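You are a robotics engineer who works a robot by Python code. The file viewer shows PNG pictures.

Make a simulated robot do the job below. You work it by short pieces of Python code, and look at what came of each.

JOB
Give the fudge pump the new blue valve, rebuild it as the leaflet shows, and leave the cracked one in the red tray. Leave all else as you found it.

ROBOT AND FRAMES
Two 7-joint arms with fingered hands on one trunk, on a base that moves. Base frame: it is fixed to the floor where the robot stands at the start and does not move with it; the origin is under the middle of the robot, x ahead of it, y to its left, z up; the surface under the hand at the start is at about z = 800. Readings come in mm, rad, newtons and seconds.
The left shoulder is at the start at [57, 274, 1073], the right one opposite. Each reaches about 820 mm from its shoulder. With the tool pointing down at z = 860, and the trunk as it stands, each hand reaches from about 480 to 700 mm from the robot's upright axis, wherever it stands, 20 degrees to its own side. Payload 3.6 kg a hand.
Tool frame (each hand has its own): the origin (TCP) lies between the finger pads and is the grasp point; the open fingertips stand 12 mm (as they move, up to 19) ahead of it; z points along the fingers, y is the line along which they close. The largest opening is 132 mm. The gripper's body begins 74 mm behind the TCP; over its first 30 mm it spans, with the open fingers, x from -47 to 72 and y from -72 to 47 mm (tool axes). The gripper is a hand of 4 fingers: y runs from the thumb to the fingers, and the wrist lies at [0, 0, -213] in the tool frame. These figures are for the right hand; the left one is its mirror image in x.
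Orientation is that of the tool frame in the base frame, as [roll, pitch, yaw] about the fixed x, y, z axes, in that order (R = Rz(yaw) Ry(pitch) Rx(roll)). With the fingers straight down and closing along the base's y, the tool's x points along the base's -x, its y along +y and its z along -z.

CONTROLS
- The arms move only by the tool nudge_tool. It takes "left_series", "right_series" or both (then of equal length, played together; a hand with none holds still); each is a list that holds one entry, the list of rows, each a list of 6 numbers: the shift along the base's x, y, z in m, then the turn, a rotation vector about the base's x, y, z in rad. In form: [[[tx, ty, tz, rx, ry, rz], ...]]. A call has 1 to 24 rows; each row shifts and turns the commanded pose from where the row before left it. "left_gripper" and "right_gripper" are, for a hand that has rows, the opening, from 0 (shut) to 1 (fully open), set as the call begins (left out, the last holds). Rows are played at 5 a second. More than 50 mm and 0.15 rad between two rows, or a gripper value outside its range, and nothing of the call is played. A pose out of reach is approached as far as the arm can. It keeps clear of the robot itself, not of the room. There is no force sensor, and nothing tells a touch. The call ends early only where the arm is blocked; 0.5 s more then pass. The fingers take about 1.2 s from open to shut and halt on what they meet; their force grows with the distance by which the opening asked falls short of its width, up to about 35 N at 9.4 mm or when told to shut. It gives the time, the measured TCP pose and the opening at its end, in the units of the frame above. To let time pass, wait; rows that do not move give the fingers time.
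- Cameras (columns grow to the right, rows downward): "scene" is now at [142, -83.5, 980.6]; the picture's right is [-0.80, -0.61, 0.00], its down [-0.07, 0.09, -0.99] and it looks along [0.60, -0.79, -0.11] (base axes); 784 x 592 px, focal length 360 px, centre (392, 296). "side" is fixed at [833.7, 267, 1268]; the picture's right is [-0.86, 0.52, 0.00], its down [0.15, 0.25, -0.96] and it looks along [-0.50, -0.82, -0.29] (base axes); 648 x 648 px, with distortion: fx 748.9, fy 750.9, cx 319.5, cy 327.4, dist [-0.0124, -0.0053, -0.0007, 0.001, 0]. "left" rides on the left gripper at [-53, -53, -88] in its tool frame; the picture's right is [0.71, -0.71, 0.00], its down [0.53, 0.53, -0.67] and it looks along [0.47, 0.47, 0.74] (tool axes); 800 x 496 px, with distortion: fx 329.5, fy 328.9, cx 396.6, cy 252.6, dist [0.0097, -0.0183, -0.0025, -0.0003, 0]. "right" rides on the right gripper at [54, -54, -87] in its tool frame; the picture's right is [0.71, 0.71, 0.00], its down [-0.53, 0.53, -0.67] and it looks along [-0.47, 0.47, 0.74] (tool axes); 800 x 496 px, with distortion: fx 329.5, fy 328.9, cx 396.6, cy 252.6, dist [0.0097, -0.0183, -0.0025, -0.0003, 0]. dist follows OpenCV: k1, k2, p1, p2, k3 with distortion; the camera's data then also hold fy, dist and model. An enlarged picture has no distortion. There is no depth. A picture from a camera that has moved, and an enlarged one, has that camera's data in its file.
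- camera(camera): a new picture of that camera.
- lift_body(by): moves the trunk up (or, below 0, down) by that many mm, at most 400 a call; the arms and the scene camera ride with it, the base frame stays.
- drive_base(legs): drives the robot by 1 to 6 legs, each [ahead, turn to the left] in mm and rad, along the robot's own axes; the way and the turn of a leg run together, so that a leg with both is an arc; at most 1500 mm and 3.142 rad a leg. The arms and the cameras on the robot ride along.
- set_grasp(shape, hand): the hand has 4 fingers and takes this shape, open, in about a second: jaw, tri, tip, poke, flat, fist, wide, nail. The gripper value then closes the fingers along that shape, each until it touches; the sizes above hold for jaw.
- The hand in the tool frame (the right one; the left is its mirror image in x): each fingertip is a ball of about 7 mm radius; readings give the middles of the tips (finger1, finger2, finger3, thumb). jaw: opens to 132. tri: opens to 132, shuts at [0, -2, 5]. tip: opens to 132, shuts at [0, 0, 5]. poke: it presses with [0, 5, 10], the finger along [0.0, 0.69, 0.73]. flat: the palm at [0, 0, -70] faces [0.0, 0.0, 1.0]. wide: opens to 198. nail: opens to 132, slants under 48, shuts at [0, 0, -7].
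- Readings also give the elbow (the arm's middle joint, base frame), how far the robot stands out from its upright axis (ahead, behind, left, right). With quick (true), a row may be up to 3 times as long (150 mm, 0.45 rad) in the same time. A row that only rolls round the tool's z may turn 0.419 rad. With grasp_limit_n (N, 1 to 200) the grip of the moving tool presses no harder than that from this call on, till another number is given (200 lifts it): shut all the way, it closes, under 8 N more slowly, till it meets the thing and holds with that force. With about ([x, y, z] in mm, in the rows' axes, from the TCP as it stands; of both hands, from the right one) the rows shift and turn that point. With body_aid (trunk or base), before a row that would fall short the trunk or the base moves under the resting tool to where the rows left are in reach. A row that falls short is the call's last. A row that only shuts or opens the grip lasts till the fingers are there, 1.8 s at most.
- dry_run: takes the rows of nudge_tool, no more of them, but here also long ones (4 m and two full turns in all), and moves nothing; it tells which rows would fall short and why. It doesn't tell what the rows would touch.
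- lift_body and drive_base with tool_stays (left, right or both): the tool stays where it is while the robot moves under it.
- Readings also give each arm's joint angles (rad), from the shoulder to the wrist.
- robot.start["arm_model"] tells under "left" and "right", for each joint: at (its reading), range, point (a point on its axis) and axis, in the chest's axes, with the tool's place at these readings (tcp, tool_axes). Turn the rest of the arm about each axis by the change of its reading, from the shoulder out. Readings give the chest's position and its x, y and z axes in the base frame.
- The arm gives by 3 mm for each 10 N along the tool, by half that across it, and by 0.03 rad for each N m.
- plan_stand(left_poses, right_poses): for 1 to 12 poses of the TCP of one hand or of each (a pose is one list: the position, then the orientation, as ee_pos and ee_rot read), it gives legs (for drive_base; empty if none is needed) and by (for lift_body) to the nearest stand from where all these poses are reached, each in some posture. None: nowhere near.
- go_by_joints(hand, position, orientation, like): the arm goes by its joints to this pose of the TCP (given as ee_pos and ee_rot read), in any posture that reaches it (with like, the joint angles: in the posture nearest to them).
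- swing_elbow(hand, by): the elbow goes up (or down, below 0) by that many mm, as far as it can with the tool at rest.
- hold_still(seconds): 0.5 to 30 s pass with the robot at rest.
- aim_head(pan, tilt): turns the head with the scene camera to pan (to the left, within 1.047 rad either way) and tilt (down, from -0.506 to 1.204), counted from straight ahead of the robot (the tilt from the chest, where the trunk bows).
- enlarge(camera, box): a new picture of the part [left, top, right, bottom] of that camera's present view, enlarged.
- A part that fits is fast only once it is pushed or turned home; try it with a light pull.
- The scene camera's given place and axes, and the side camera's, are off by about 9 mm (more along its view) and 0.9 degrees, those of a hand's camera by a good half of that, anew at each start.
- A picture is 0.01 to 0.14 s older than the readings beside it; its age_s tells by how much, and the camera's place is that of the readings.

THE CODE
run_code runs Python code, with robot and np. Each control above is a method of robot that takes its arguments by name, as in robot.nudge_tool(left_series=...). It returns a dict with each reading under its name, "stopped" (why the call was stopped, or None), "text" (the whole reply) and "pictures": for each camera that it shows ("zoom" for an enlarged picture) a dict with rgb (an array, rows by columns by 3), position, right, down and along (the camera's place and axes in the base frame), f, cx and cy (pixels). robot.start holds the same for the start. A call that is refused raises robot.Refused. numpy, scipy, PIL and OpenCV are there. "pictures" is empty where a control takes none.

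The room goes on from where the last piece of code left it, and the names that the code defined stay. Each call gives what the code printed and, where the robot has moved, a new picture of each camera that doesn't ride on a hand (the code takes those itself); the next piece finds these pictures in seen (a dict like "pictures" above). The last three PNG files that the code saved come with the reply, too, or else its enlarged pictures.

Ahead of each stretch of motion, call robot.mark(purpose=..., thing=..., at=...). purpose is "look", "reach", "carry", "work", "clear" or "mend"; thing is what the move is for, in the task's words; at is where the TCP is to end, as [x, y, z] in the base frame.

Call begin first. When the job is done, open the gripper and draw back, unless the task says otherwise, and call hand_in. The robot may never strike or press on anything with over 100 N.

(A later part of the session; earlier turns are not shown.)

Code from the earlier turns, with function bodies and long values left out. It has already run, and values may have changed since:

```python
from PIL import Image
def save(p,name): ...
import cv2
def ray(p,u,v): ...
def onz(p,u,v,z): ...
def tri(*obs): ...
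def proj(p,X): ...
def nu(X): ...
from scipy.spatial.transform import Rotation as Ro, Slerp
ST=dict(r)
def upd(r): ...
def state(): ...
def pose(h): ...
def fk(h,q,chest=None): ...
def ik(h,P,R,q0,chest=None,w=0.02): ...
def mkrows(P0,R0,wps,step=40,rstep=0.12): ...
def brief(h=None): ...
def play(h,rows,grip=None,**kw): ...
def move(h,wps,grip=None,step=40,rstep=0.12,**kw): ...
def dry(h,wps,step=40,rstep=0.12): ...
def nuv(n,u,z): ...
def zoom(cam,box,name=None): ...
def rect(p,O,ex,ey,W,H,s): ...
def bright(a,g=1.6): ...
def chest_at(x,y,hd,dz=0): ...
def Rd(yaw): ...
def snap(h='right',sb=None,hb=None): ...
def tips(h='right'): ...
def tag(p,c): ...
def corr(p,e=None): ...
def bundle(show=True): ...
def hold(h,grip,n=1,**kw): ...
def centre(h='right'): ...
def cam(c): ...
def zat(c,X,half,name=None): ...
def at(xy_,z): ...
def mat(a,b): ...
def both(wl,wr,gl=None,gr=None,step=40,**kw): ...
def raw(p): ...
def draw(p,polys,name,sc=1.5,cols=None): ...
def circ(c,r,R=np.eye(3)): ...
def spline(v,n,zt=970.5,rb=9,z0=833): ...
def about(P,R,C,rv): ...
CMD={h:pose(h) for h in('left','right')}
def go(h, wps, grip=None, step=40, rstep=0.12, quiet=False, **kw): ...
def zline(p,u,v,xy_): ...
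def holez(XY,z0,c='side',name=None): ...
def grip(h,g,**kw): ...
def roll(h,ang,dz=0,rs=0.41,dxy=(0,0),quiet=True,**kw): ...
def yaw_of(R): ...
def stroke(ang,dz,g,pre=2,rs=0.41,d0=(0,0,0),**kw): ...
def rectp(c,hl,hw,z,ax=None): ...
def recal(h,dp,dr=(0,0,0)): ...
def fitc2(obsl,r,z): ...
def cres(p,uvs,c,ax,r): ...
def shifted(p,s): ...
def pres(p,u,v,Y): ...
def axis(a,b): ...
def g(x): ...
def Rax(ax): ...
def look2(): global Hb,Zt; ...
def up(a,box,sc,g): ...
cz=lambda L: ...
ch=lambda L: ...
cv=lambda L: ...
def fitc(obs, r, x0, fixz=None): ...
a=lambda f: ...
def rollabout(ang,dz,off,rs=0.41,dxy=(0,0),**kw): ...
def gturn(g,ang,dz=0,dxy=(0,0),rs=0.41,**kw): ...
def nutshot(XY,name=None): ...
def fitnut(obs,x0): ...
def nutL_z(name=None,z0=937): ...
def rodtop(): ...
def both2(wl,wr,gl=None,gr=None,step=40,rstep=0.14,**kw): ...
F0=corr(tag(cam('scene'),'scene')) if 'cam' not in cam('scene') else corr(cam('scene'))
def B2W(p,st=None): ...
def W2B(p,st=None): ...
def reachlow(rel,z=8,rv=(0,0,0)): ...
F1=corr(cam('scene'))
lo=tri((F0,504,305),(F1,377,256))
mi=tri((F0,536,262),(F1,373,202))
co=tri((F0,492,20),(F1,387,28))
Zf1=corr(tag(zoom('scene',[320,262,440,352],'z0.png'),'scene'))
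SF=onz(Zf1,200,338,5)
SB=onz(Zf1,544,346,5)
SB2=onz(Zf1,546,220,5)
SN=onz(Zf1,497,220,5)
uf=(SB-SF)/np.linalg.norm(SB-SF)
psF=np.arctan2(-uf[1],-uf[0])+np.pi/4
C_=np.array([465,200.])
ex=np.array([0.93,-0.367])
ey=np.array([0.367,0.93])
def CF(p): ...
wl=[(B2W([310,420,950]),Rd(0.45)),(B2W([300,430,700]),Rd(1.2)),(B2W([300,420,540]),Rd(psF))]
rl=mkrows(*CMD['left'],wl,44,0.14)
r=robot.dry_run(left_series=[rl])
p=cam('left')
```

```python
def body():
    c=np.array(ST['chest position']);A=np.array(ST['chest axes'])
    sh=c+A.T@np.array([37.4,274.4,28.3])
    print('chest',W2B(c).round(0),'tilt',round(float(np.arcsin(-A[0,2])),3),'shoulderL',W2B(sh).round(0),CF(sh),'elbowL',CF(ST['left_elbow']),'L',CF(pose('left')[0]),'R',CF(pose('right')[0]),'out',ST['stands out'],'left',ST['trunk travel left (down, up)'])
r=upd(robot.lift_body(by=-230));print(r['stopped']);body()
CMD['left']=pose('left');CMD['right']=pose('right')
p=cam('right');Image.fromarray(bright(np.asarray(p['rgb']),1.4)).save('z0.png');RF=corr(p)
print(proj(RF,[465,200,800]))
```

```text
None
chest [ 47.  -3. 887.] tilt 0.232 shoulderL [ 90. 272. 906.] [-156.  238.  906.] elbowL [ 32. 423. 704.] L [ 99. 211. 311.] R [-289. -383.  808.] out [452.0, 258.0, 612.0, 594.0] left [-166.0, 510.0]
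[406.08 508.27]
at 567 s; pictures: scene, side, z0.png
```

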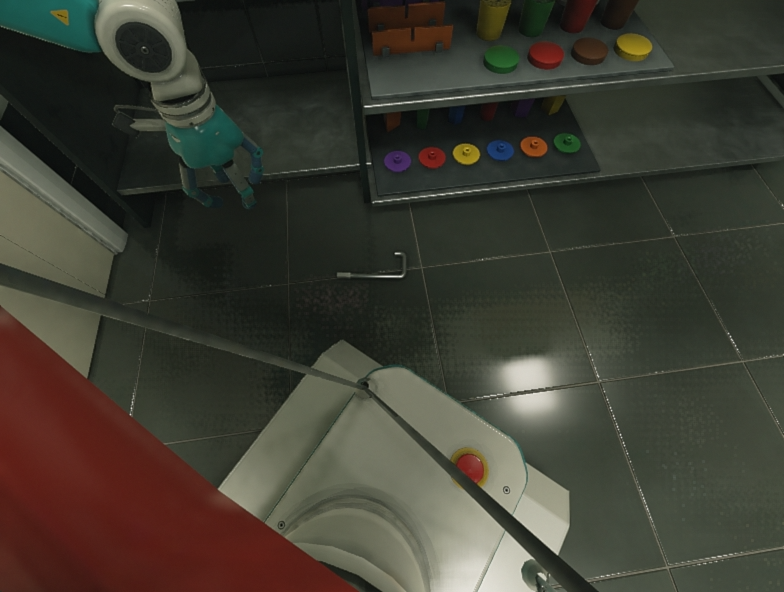

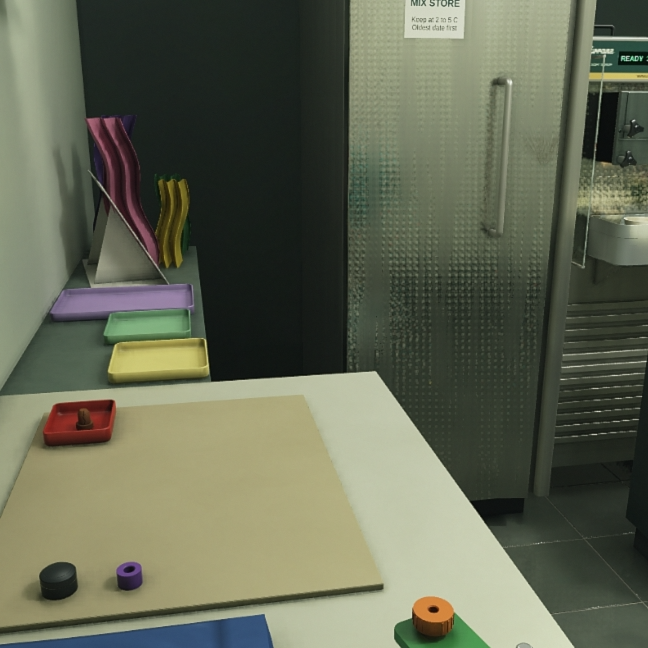

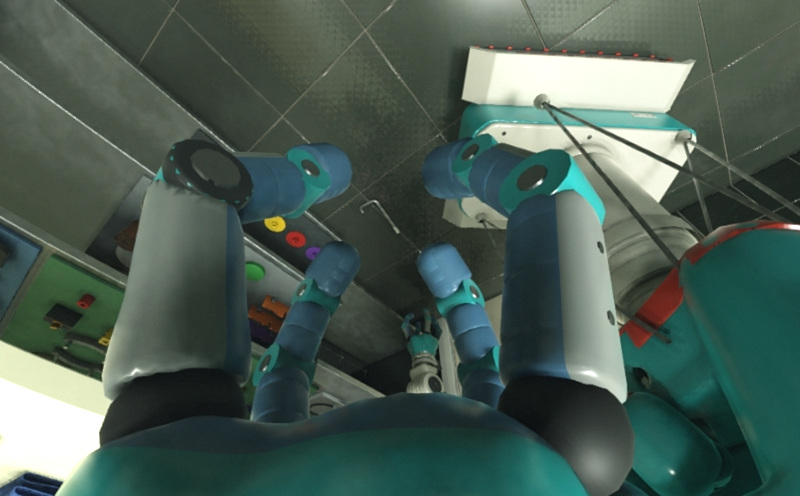

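```python
r=upd(robot.lift_body(by=-165));print(r['stopped']);body()
CMD['left']=pose('left');CMD['right']=pose('right')
print(pose('left'),ST['left_joint angles'])
F2=corr(cam('scene'));Zf2=zat('scene',(SF+SB)/2,80);Image.fromarray(bright(np.asarray(Zf2['rgb']),2)).save('z0.png')
LF=corr(cam('left'));Image.fromarray(bright(np.asarray(LF['rgb']),1.6)).save('z1.png')
```

```text
None
chest [ 96.  -3. 724.] tilt 0.491 shoulderL [142. 272. 731.] [-117.  204.  731.] elbowL [-15. 431. 509.] L [ 98. 211. 144.] R [-288. -384.  643.] out [453.0, 259.0, 592.0, 605.0] left [-1.0, 675.0]
(array([633.8, 360.8, 144.1]), array([[ 0.25, -0.97, -0.  ],
       [-0.97, -0.25, -0.  ],
       [ 0.  ,  0.  , -1.  ]])) [0.11, 0.88, -0.335, 1.777, -2.489, 1.103, 1.808]
at 569 s; pictures: scene, side, z0.png, z1.png
```

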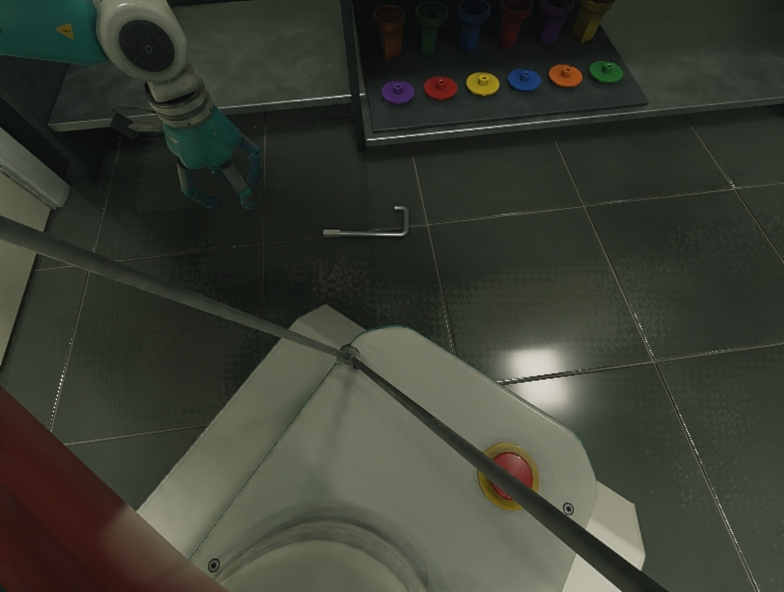

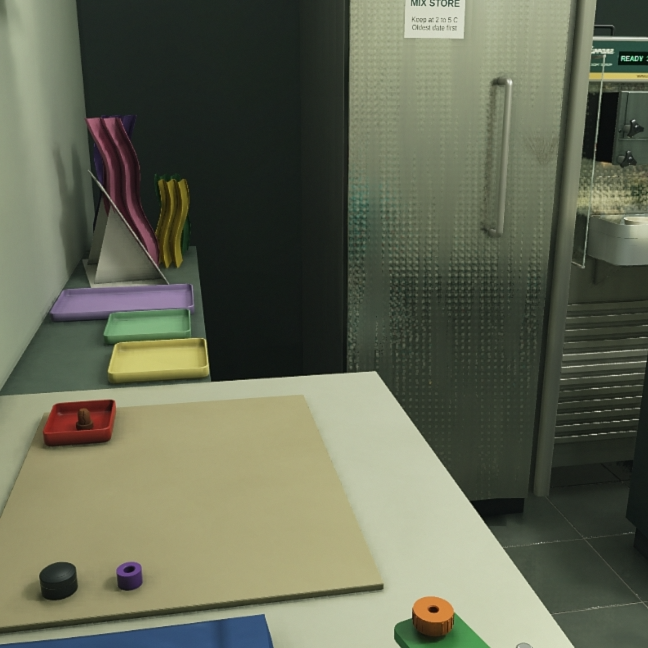

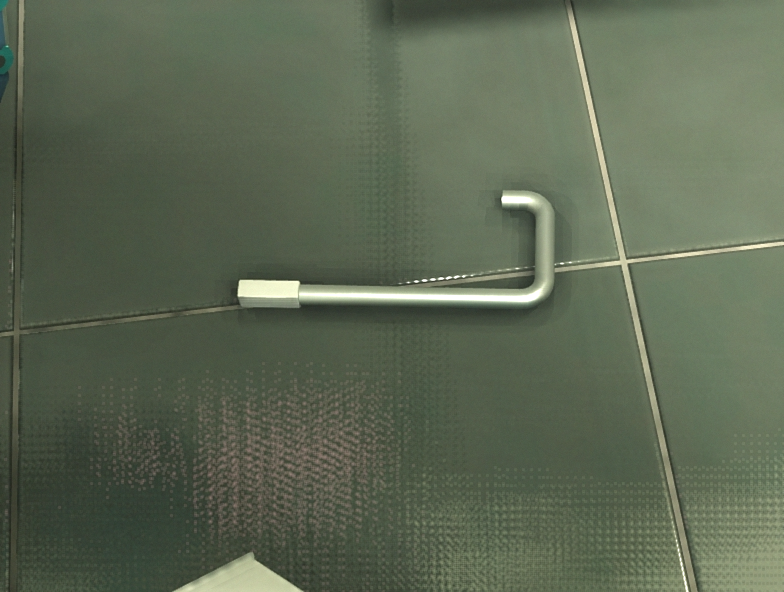

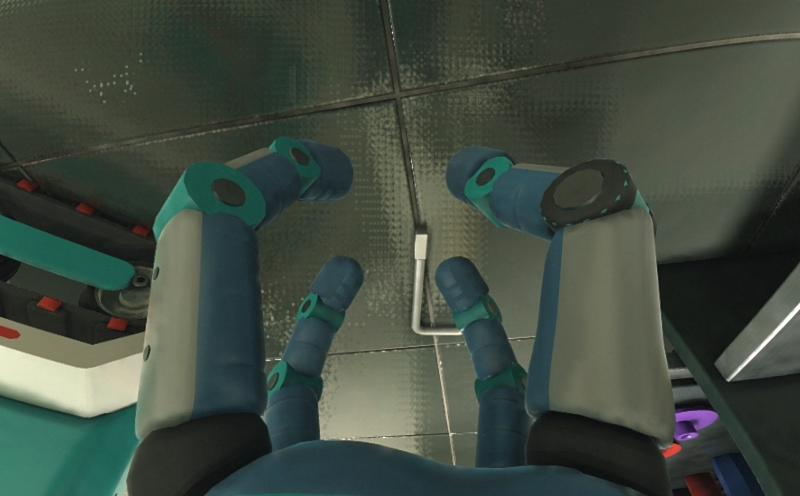

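```python
SF=onz(Zf2,239,294,5);SB=onz(Zf2,545,299,5);print(SF,SB,np.linalg.norm(SB-SF))
print('hand',onz(LF,421,233,5),onz(LF,415,330,5),tri((Zf2,545,299),(LF,415,330)))
uf=(SB-SF)/np.linalg.norm(SB-SF);psF=np.arctan2(-uf[1],-uf[0])+np.pi/4;print(uf,psF)
G=SF+uf*85;print(G,W2B(G),CF(G))
wl=[(at(G[:2]-uf[:2]*60,105),Rd(psF)),(at(G[:2]-uf[:2]*8,70),None),(at(G[:2],45),None,25)]
print(robot.dry_run(left_series=[mkrows(*CMD['left'],wl+[(at(G[:2],6),None)],40,0.14)])['text'][:300])
go('left',wl,grip=0.34,step=40)
body()
LG=zat('left',G,170);Zg=zat('scene',G+[0,0,20],70)
rf=np.cross([0,0,1],uf)
pl=[[SF,SB,SB+rf*61],[at(pose('left')[0][:2],5)]]
LG2=dict(LG);LG2['rgb']=bright(np.asarray(LG['rgb']),1.6);draw(LG2,pl,'z0.png',1.3)
Zg2=dict(Zg);Zg2['rgb']=bright(np.asarray(Zg['rgb']),2);draw(Zg2,pl,'z1.png',1)
```

```text
[598.29 258.69   5.  ] [522.95 128.29   5.  ] 150.5931688954402
hand [598.92 256.21   5.  ] [525.74 129.92   5.  ] (array([524.3, 127.4,   2.8]), [0.2, 0.2])
[-0.5  -0.87  0.  ] 1.8322619852611568
[555.77 185.09   5.  ] [418.85 269.72   5.  ] [90. 19.  5.]
every row is in reach
left fingertips at the last pose, as now bent (base frame): [[549.0, 213.0, 1.0], [528.0, 177.0, 0.0], [564.0, 155.0, 0.0], [586.0, 192.0, 1.0]]
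left at [556.8 184.8  47.2] err [ 1.  -0.3  2.2] roterr(mrad) [-0.  2. -6.] open 44.9 j7 1.874 t 571.1
chest [ 96.  -3. 724.] tilt 0.491 shoulderL [142. 272. 731.] [-117.  204.  731.] elbowL [  3. 239. 429.] L [91. 20. 47.] R [-288. -383.  643.] out [484.0, 257.0, 457.0, 605.0] left [-1.0, 675.0]
at 571 s; pictures: scene, side, z0.png, z1.png
```

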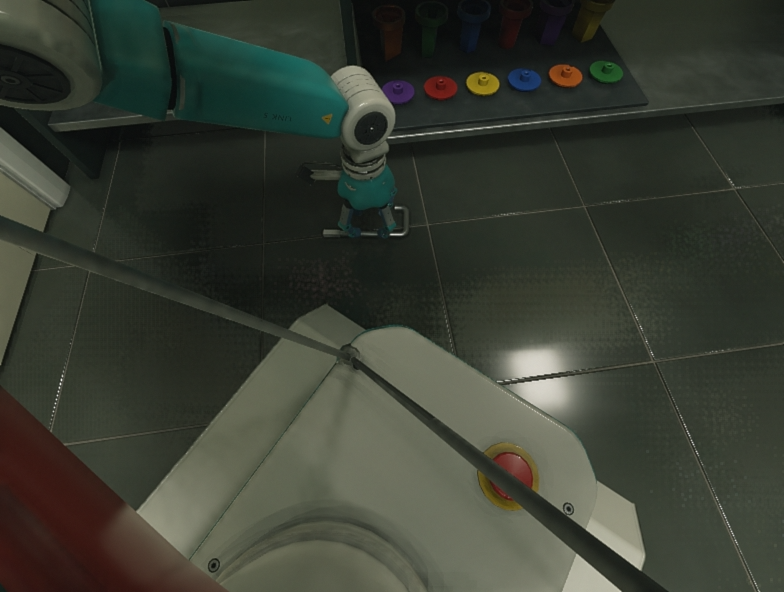

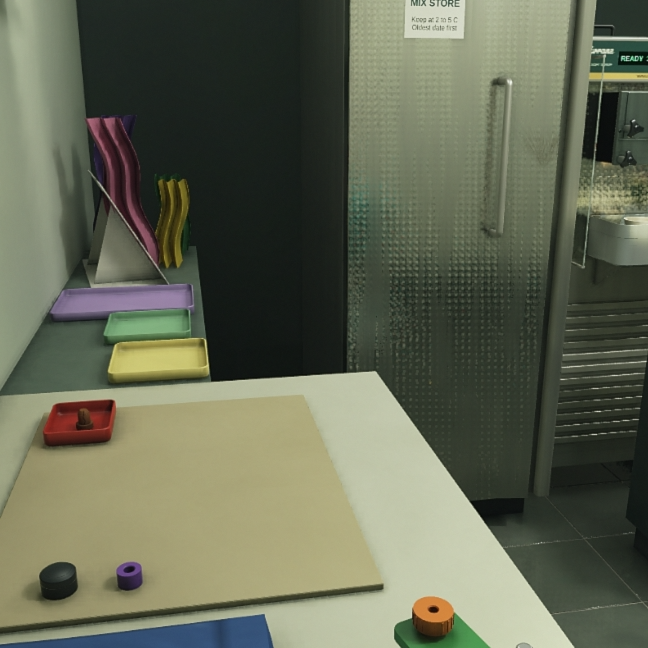

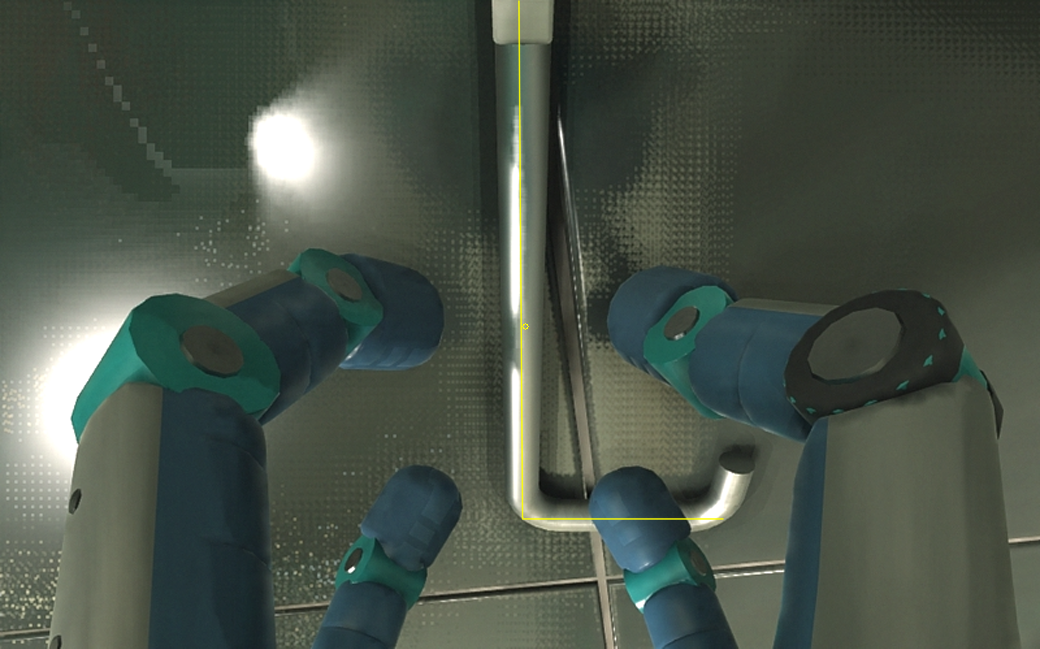

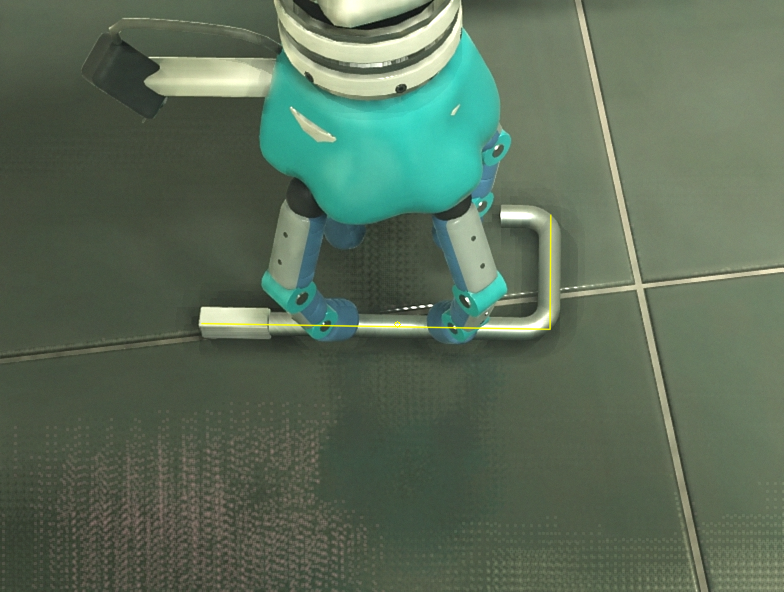

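```python
print(tri((LG,522.5/1.3,43/1.3),(Zg,269,321)))
go('left',[(at(G[:2]+[-0.4,0.2],24),None,12),(at(G[:2]+[-0.4,0.2],12),None,6)],grip=0.26)
print(ST['left_fingertips'])
def lookL():
    global LG,Zg
    P,R=pose('left');LG=zat('left',P+R@np.array([0,0,8.]),90);Zg=zat('scene',P+R@np.array([0,0,5.]),40)
    Image.fromarray(bright(np.asarray(LG['rgb']),1.7)).save('z0.png');Image.fromarray(bright(np.asarray(Zg['rgb']),2)).save('z1.png')
lookL()
```

```text
(array([584.1, 232.7,   6.3]), [0.1, 0.1])
left at [555.3 183.5  12.5] err [-0.1 -1.8  0.5] roterr(mrad) [-0.  2. -4.] open 34.3 j7 1.843 t 572.9
[[-24.1, 0.7, 5.3], [0.0, 23.5, 5.1], [23.9, 0.1, 4.8], [-0.4, -24.3, 5.5]]
at 573 s; pictures: scene, side, z0.png, z1.png
```

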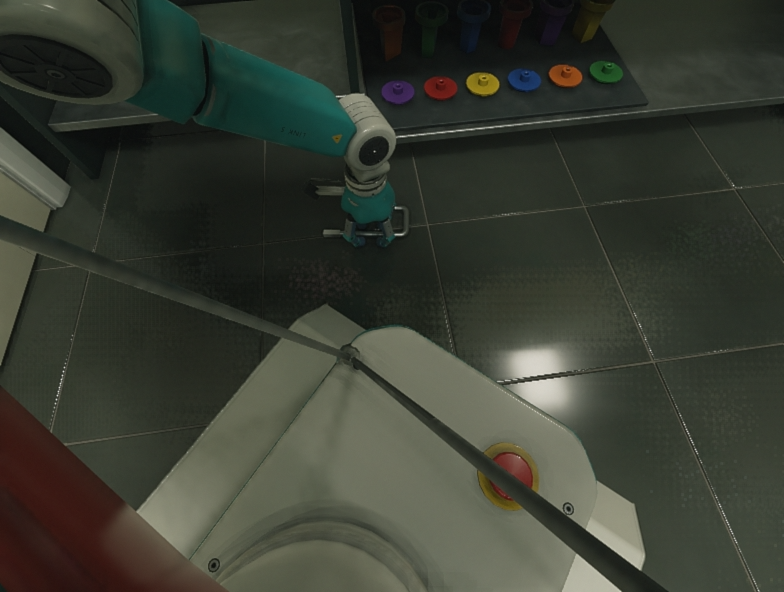

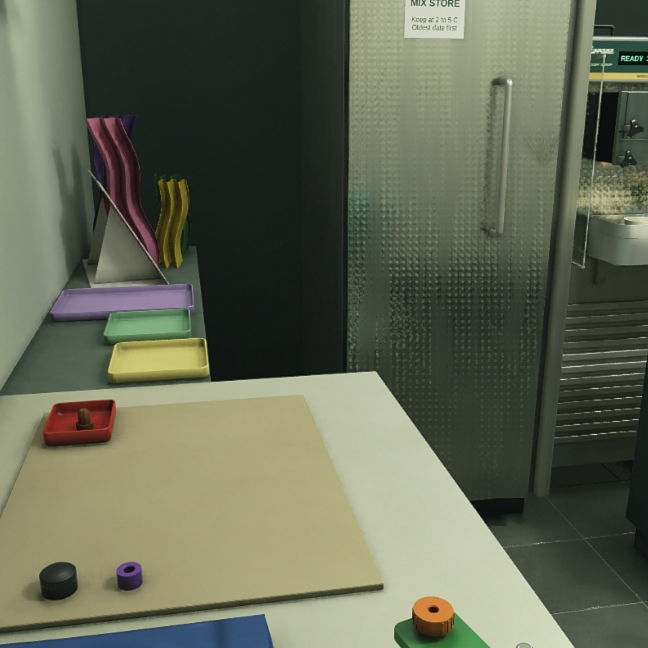

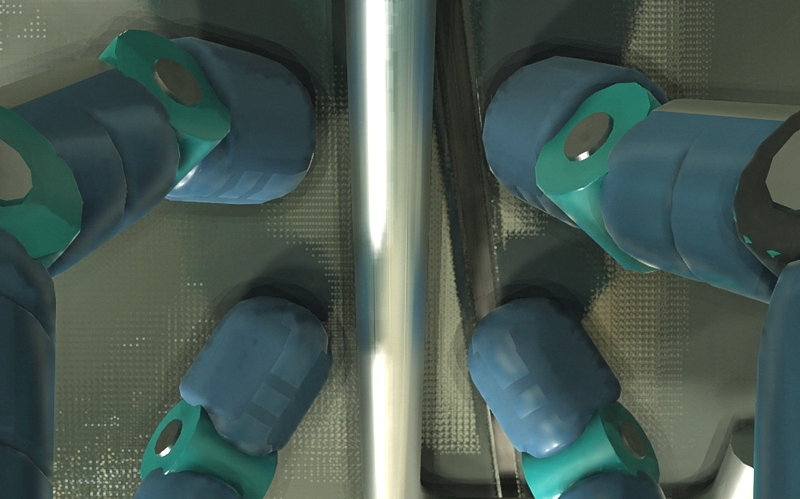

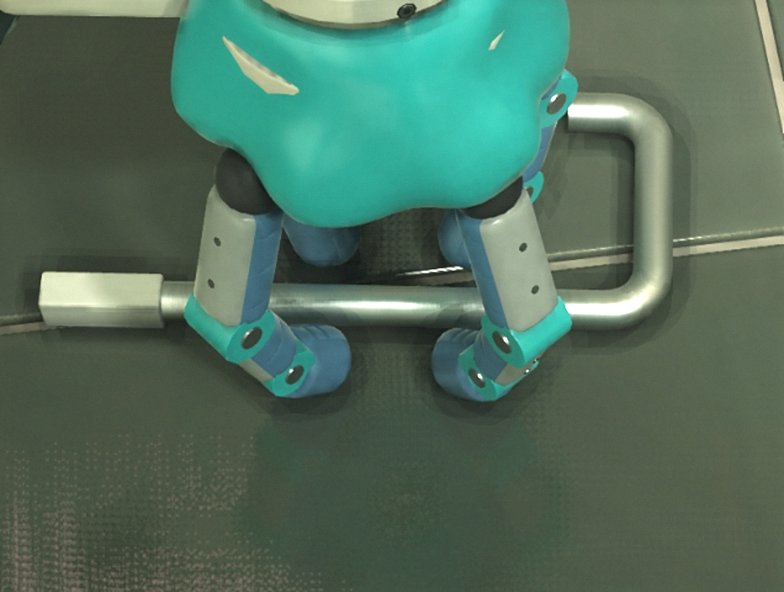

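```python
P0=CMD['left'][0]
go('left',[(P0-rf*0.9+[0,0,-1],None),(P0-rf*0.9+[0,0,-4],None)])
print(ST['left_fingertips'])
hold('left',0.0,grasp_limit_n=20)
lookL()
```

```text
left at [555.3 183.5  12.2] err [ 0.7 -2.2  4.2] roterr(mrad) [-1.  1. -4.] open 35.4 j7 1.841 t 573.5
[[-24.1, 0.7, 5.3], [0.0, 23.5, 5.1], [23.9, 0.1, 4.8], [-0.4, -24.3, 5.5]]
left pos [556.1, 182.9, 14.0] rot [3.14, -0.001, -1.313] open 26.2 q [0.728, 0.396, -0.675, 0.878, -2.595, 0.894, 1.841]
 tips [[-23.8, 0.5, 5.3], [0.2, 18.7, 4.5], [21.9, 0.8, 5.6], [0.2, -17.3, 4.9]] centre [555.2 183.6  14. ]
at 575 s; pictures: scene, side, z0.png, z1.png
```

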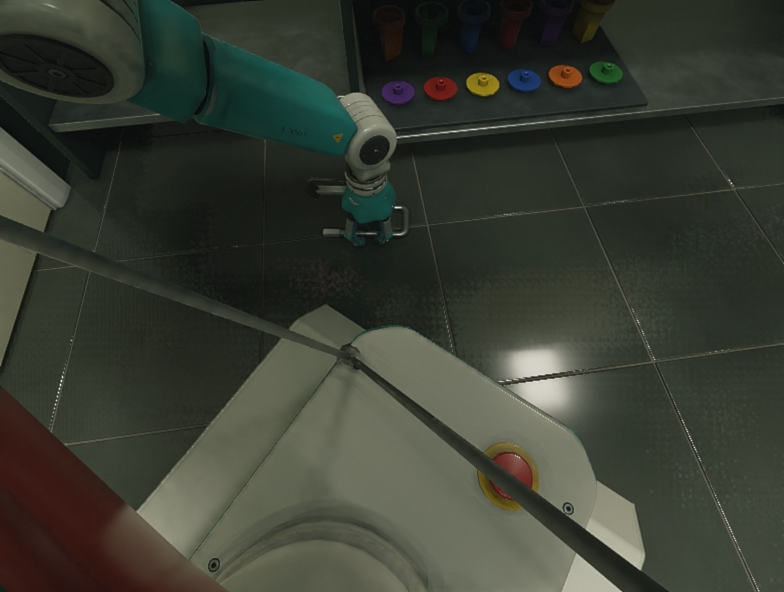

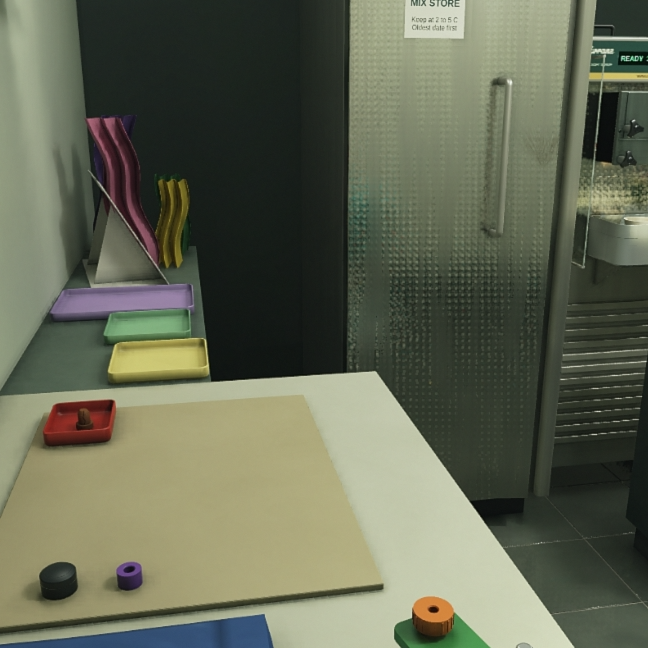

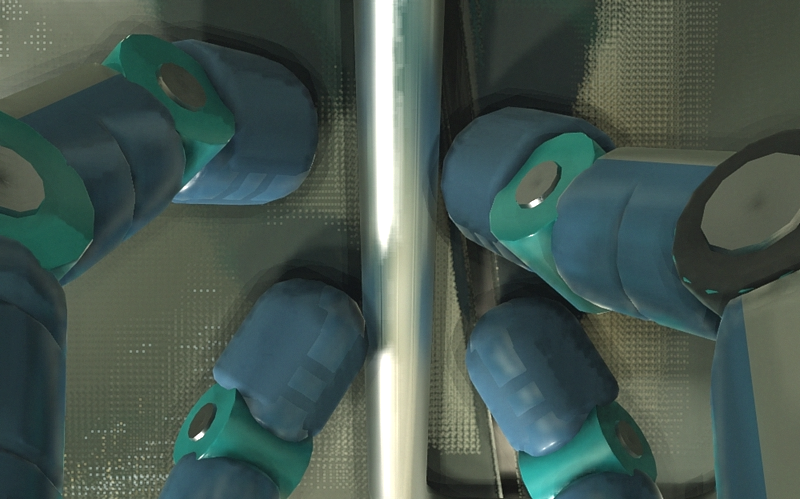

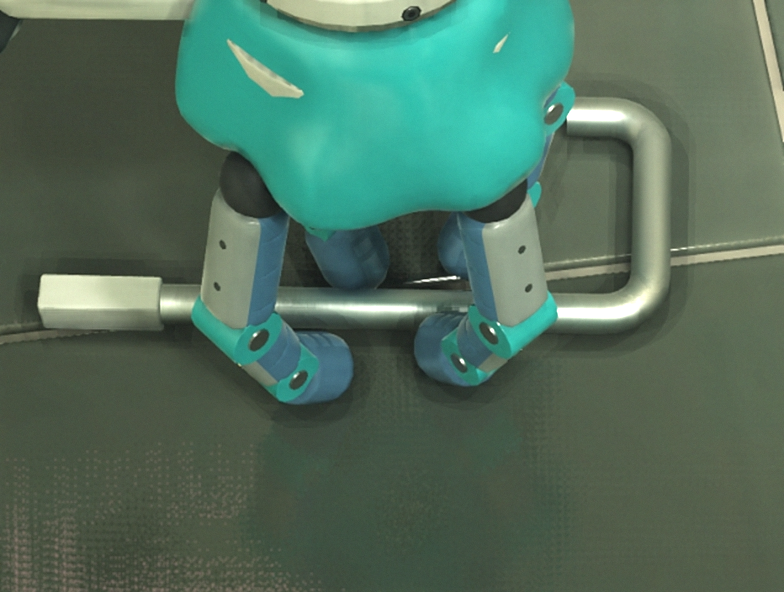

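```python
P0=CMD['left'][0]
go('left',[(at(P0[:2]+rf[:2]*0.4,13.2),None)],grip=0.24)
print(ST['left_fingertips'])
hold('left',0.0,grasp_limit_n=20)
lookL()
```

```text
left at [555.9 186.2  12. ] err [ 1.   0.7 -1.2] roterr(mrad) [ 1.  4. -4.] open 40.0 j7 1.845 t 575.2
[[-22.4, 0.3, 5.2], [0.3, 24.1, 4.7], [24.4, 0.2, 5.1], [-0.7, -26.6, 4.2]]
left pos [556.6, 185.7, 14.5] rot [3.14, 0.0, -1.313] open 12.1 q [0.719, 0.401, -0.675, 0.895, -2.601, 0.901, 1.847]
 tips [[-12.4, -0.1, 4.4], [0.0, 11.3, 3.8], [11.5, -0.5, 4.1], [0.5, -11.8, 4.7]] centre [556.7 186.2  14.5]
at 577 s; pictures: scene, side, z0.png, z1.png
```

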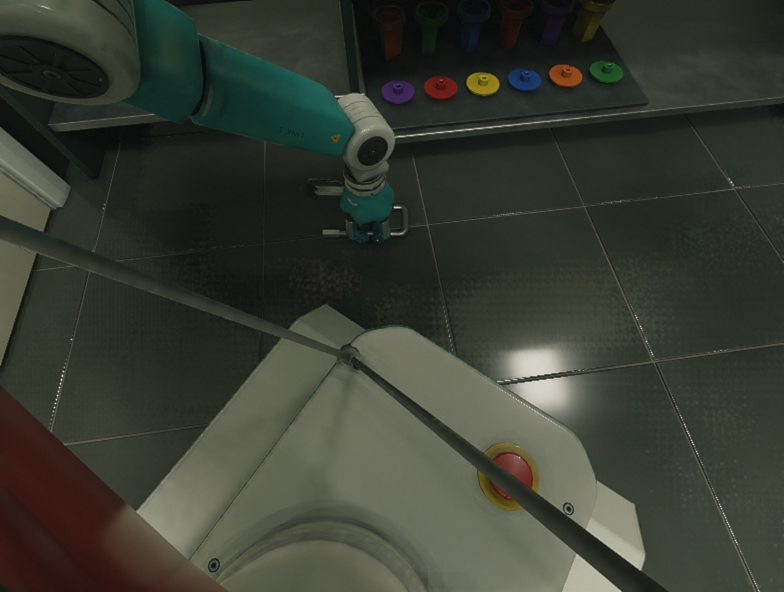

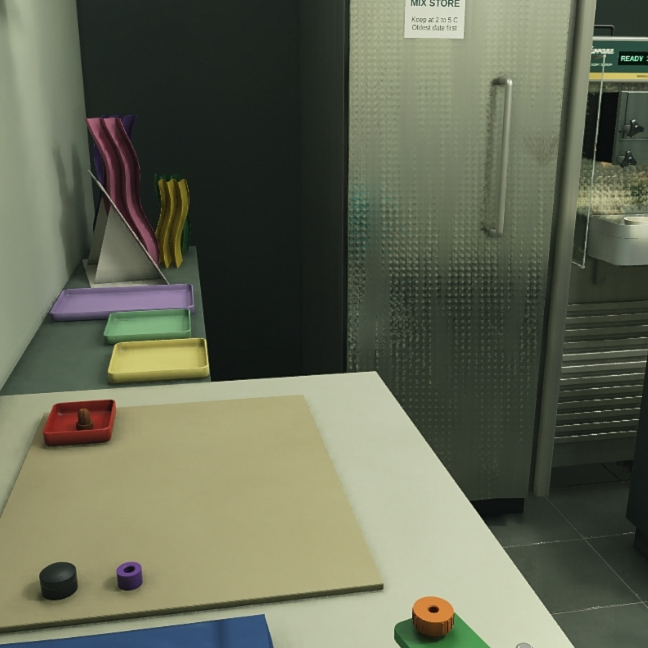

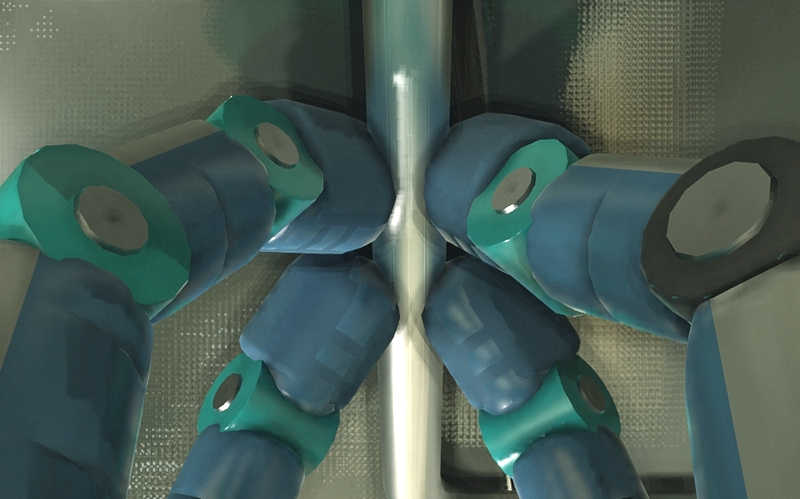

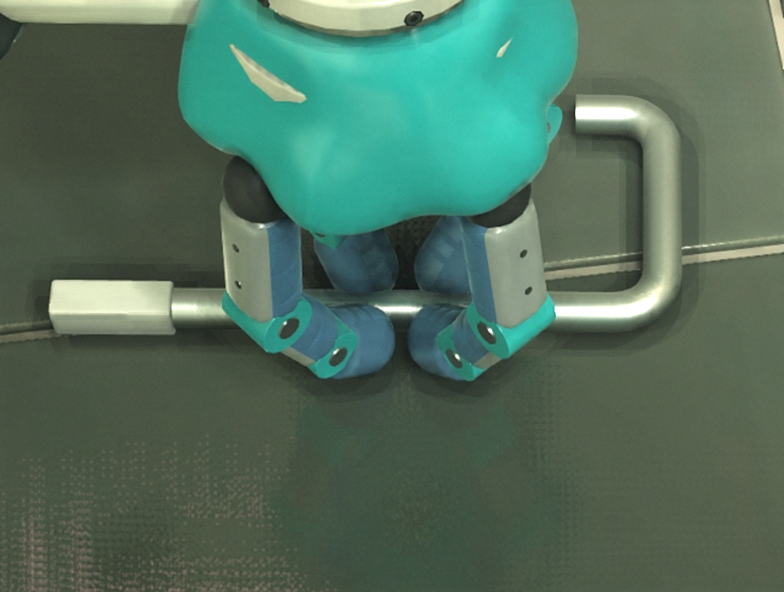

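```python
P0=CMD['left'][0]
go('left',[(P0+[0,0,12],None,6)])
print(ST['left_fingertips'])
lookL();LA=cam('left')
```

```text
left at [556.2 185.1  24.6] err [ 1.3 -0.4 -0.6] roterr(mrad) [-0.  2. -4.] open 12.5 j7 1.874 t 577.4
[[-11.1, 0.7, 5.7], [0.0, 11.3, 3.8], [10.6, -0.4, 3.1], [-0.9, -8.6, 4.1]]
at 577 s; pictures: scene, side, z0.png, z1.png
```

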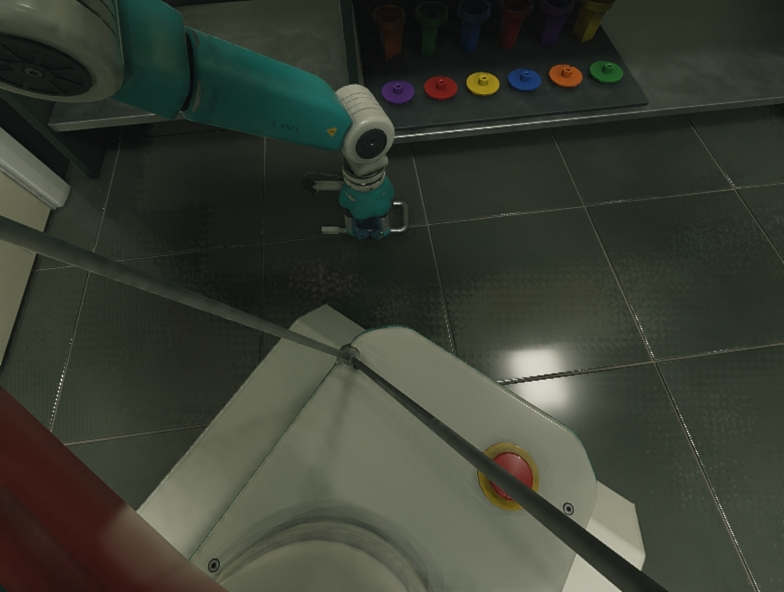

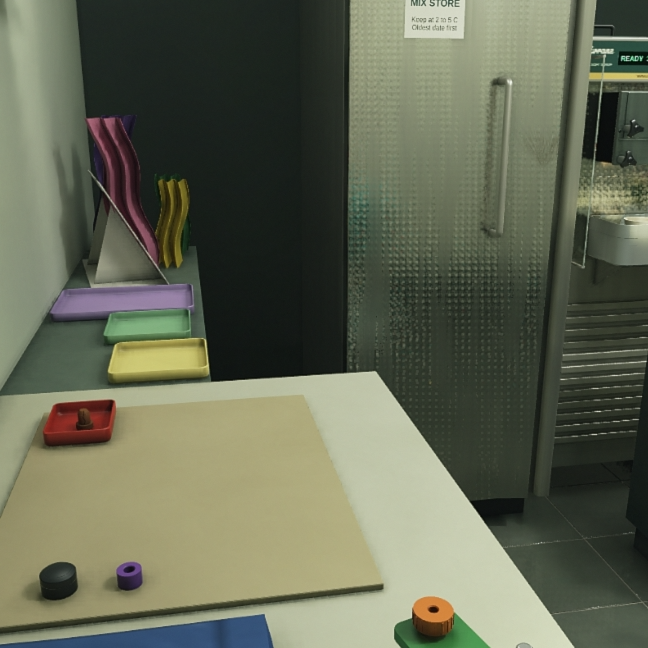

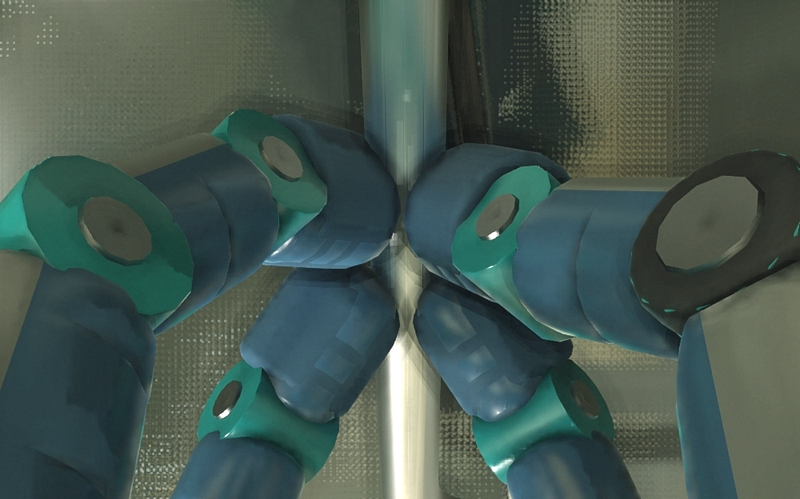

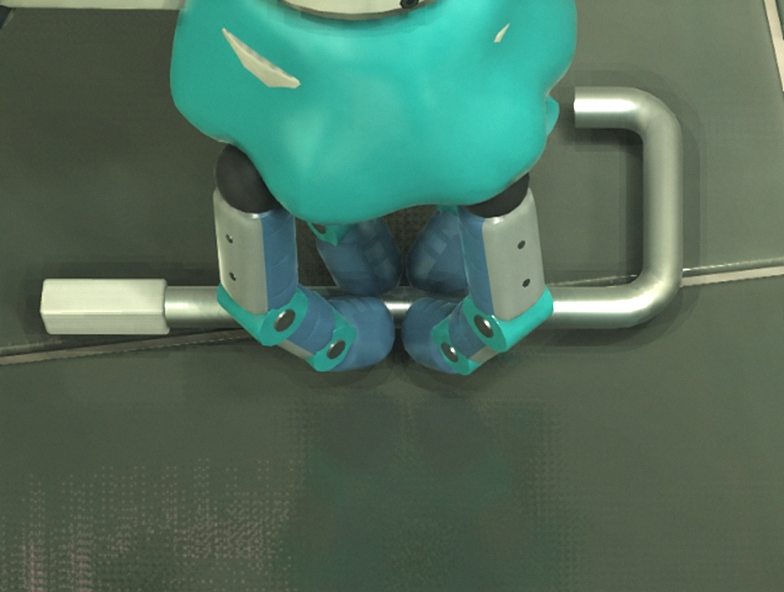

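```python
A0=np.asarray(LG['rgb']).copy();Z0g=np.asarray(Zg['rgb']).copy();Lw0=zat('left',pose('left')[0],200)
r=upd(robot.hold_still(seconds=3))
print(ST['left_fingertips'],ST['left_opening'],pose('left')[0])
lookL();Lw1=zat('left',pose('left')[0],200)
a=np.asarray(Lw0['rgb']).astype(float);b=np.asarray(Lw1['rgb']).astype(float)
Image.fromarray(np.clip(np.vstack([a*1.5,b*1.5]),0,255).astype('uint8')).save('z2.png')
```

```text
[[-11.1, 0.7, 5.7], [0.0, 11.3, 3.8], [10.6, -0.4, 3.1], [-0.9, -8.6, 4.1]] 12.7 [556.  185.1  24.4]
at 580 s; pictures: scene, side, z0.png, z1.png, z2.png
```

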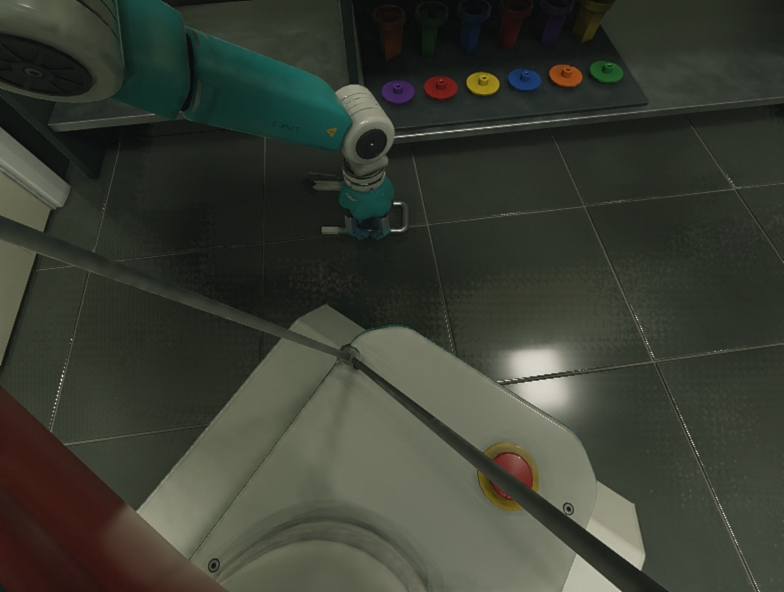

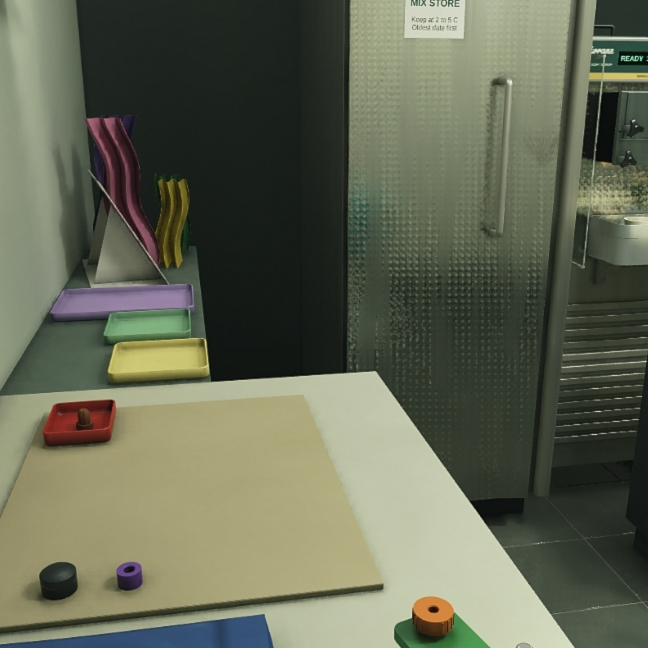

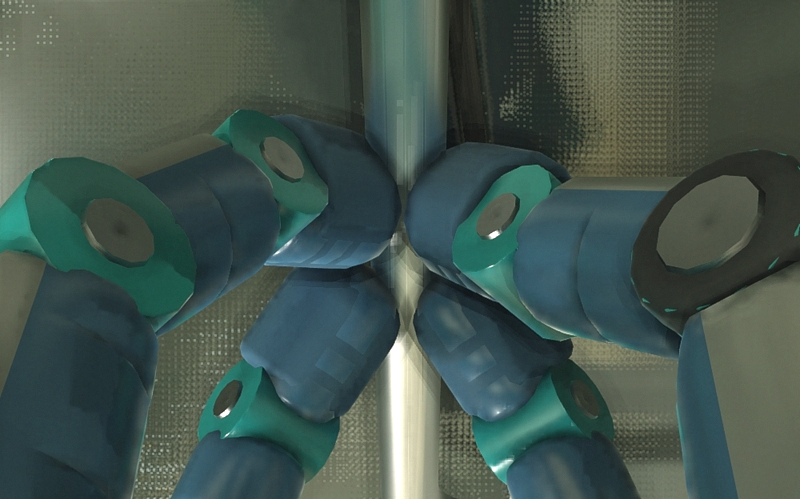

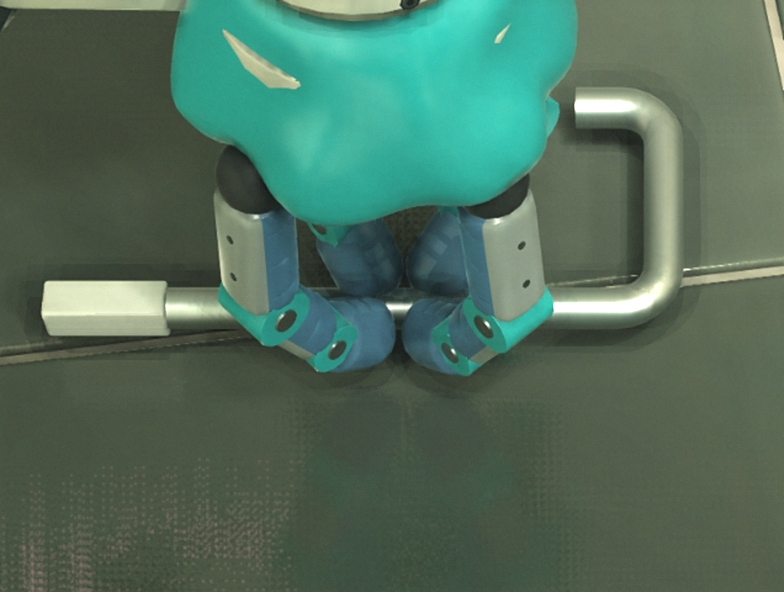

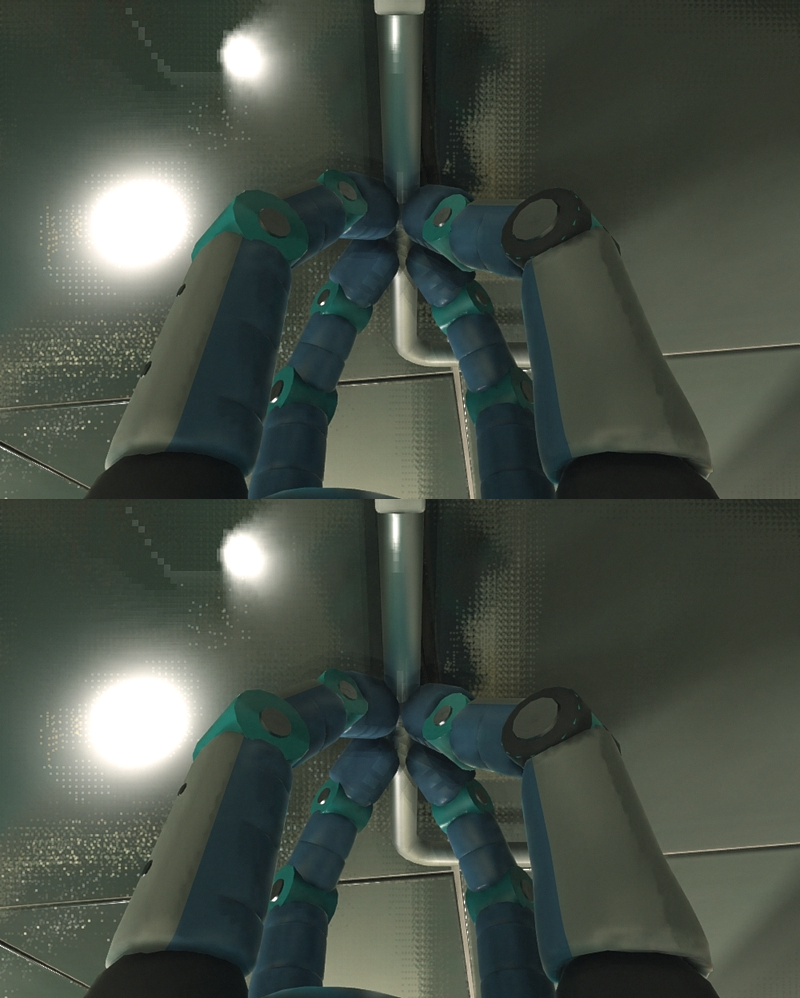

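```python
print('junction',tri((Lw1,399,14),(Zg,167,308)),'bend',tri((Lw1,407,355),(Zg,662,308)))
print('floor-based',onz(Zg,167,308,5),onz(Zg,662,308,5),onz(Zg,576,107,5),'was',SF+uf*27,SB)
def shift(a,b,box):
    l,t,r_,bt=box;A=cv2.cvtColor(a[t:bt,l:r_].astype('uint8'),cv2.COLOR_RGB2GRAY).astype('float32');B=cv2.cvtColor(b[t:bt,l:r_].astype('uint8'),cv2.COLOR_RGB2GRAY).astype('float32')
    w=cv2.createHanningWindow(A.shape[::-1],cv2.CV_32F);return np.round(cv2.phaseCorrelate(A,B,w)[0],2)
Z1g=np.asarray(Zg['rgb']);A1=np.asarray(LG['rgb'])
for n,bx in (('foot',(20,260,200,350)),('hook',(560,70,700,200)),('hand',(200,20,340,130)),('floor',(690,0,784,120))):print(n,shift(Z0g,Z1g,bx))
for n,bx in (('f1',(220,110,330,220)),('thumb',(450,160,560,270)),('f2',(190,360,300,460)),('f3',(540,350,640,450))):print(n,shift(A0,A1,bx))
```

```text
junction (array([583.9, 233.8,  14.9]), [0.2, 0.2]) bend (array([526. , 128.7,  15.6]), [0.6, 0.6])
floor-based [590.79 232.33   5.  ] [531.71 125.3    5.  ] [596.01 114.09   5.  ] was [584.79 235.31   5.  ] [522.95 128.29   5.  ]
foot [0.67 1.31]
hook [0.72 0.91]
hand [0.24 0.92]
floor [ 0.07 -0.59]
f1 [1.2  0.71]
thumb [ 0.68 -0.74]
f2 [ 0.63 -0.46]
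f3 [-0.09 -0.1 ]
at 580 s; pictures: none, as the robot has not moved
```

```python
RL0=CMD['left'][1];PL0=CMD['left'][0]
def RLa(a):return Ro.from_rotvec(-rf*a).as_matrix()@RL0
HL=B2W([415,-20,350])
wl=[(PL0+[0,0,24],None,12),(B2W([418,258,100]),RLa(0.14),26),(B2W([416,160,225]),RLa(0.84),32),(B2W([415,10,335]),RLa(1.45),36),(HL,RLa(np.pi/2),18)]
rl=mkrows(*CMD['left'],wl,36,0.14)
psR=np.arctan2(rf[1],rf[0])+np.pi/4
GR=HL+uf*9.3+[0,0,65]+rf*21+[0,0,4.0]
wr=[(B2W([410,-150,560]),Rd(0.0)),(GR+[0,0,55],Rd(psR))]
rr=mkrows(*CMD['right'],wr,20,0.14)
print(len(rl),len(rr),psR,W2B(GR),CF(GR),yaw_of(CMD['right'][1]))
n=max(len(rl),len(rr));rl2=rl+[[0.]*6]*(n-len(rl));rr2=[[0.]*6]*(n-len(rr))+rr
print(robot.dry_run(left_series=[rl2],right_series=[rr2])['text'][:700])
print(robot.dry_run(left_series=[rl2+[[0.]*6]*2],right_series=[rr2+[[0,0,-0.028,0,0,0]]*2])['text'][:700])
```

```text
18 17 0.26146565846626013 [437.69 -16.45 419.  ] [ -85. -208.  419.] -0.27659183889747063
every row is in reach
left fingertips at the last pose, as now bent (base frame): [[288.0, 55.0, 341.0], [289.0, 56.0, 357.0], [302.0, 48.0, 357.0], [301.0, 49.0, 343.0]]
right fingertips at the last pose, as now bent (base frame): [[285.0, 30.0, 468.0], [303.0, 62.0, 468.0], [335.0, 44.0, 468.0], [317.0, 12.0, 467.0]]
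every row is in reach
left fingertips at the last pose, as now bent (base frame): [[288.0, 55.0, 341.0], [289.0, 56.0, 357.0], [302.0, 48.0, 357.0], [301.0, 49.0, 343.0]]
right fingertips at the last pose, as now bent (base frame): [[285.0, 30.0, 412.0], [303.0, 62.0, 412.0], [335.0, 44.0, 412.0], [317.0, 12.0, 411.0]]
at 580 s; pictures: scene, side
```

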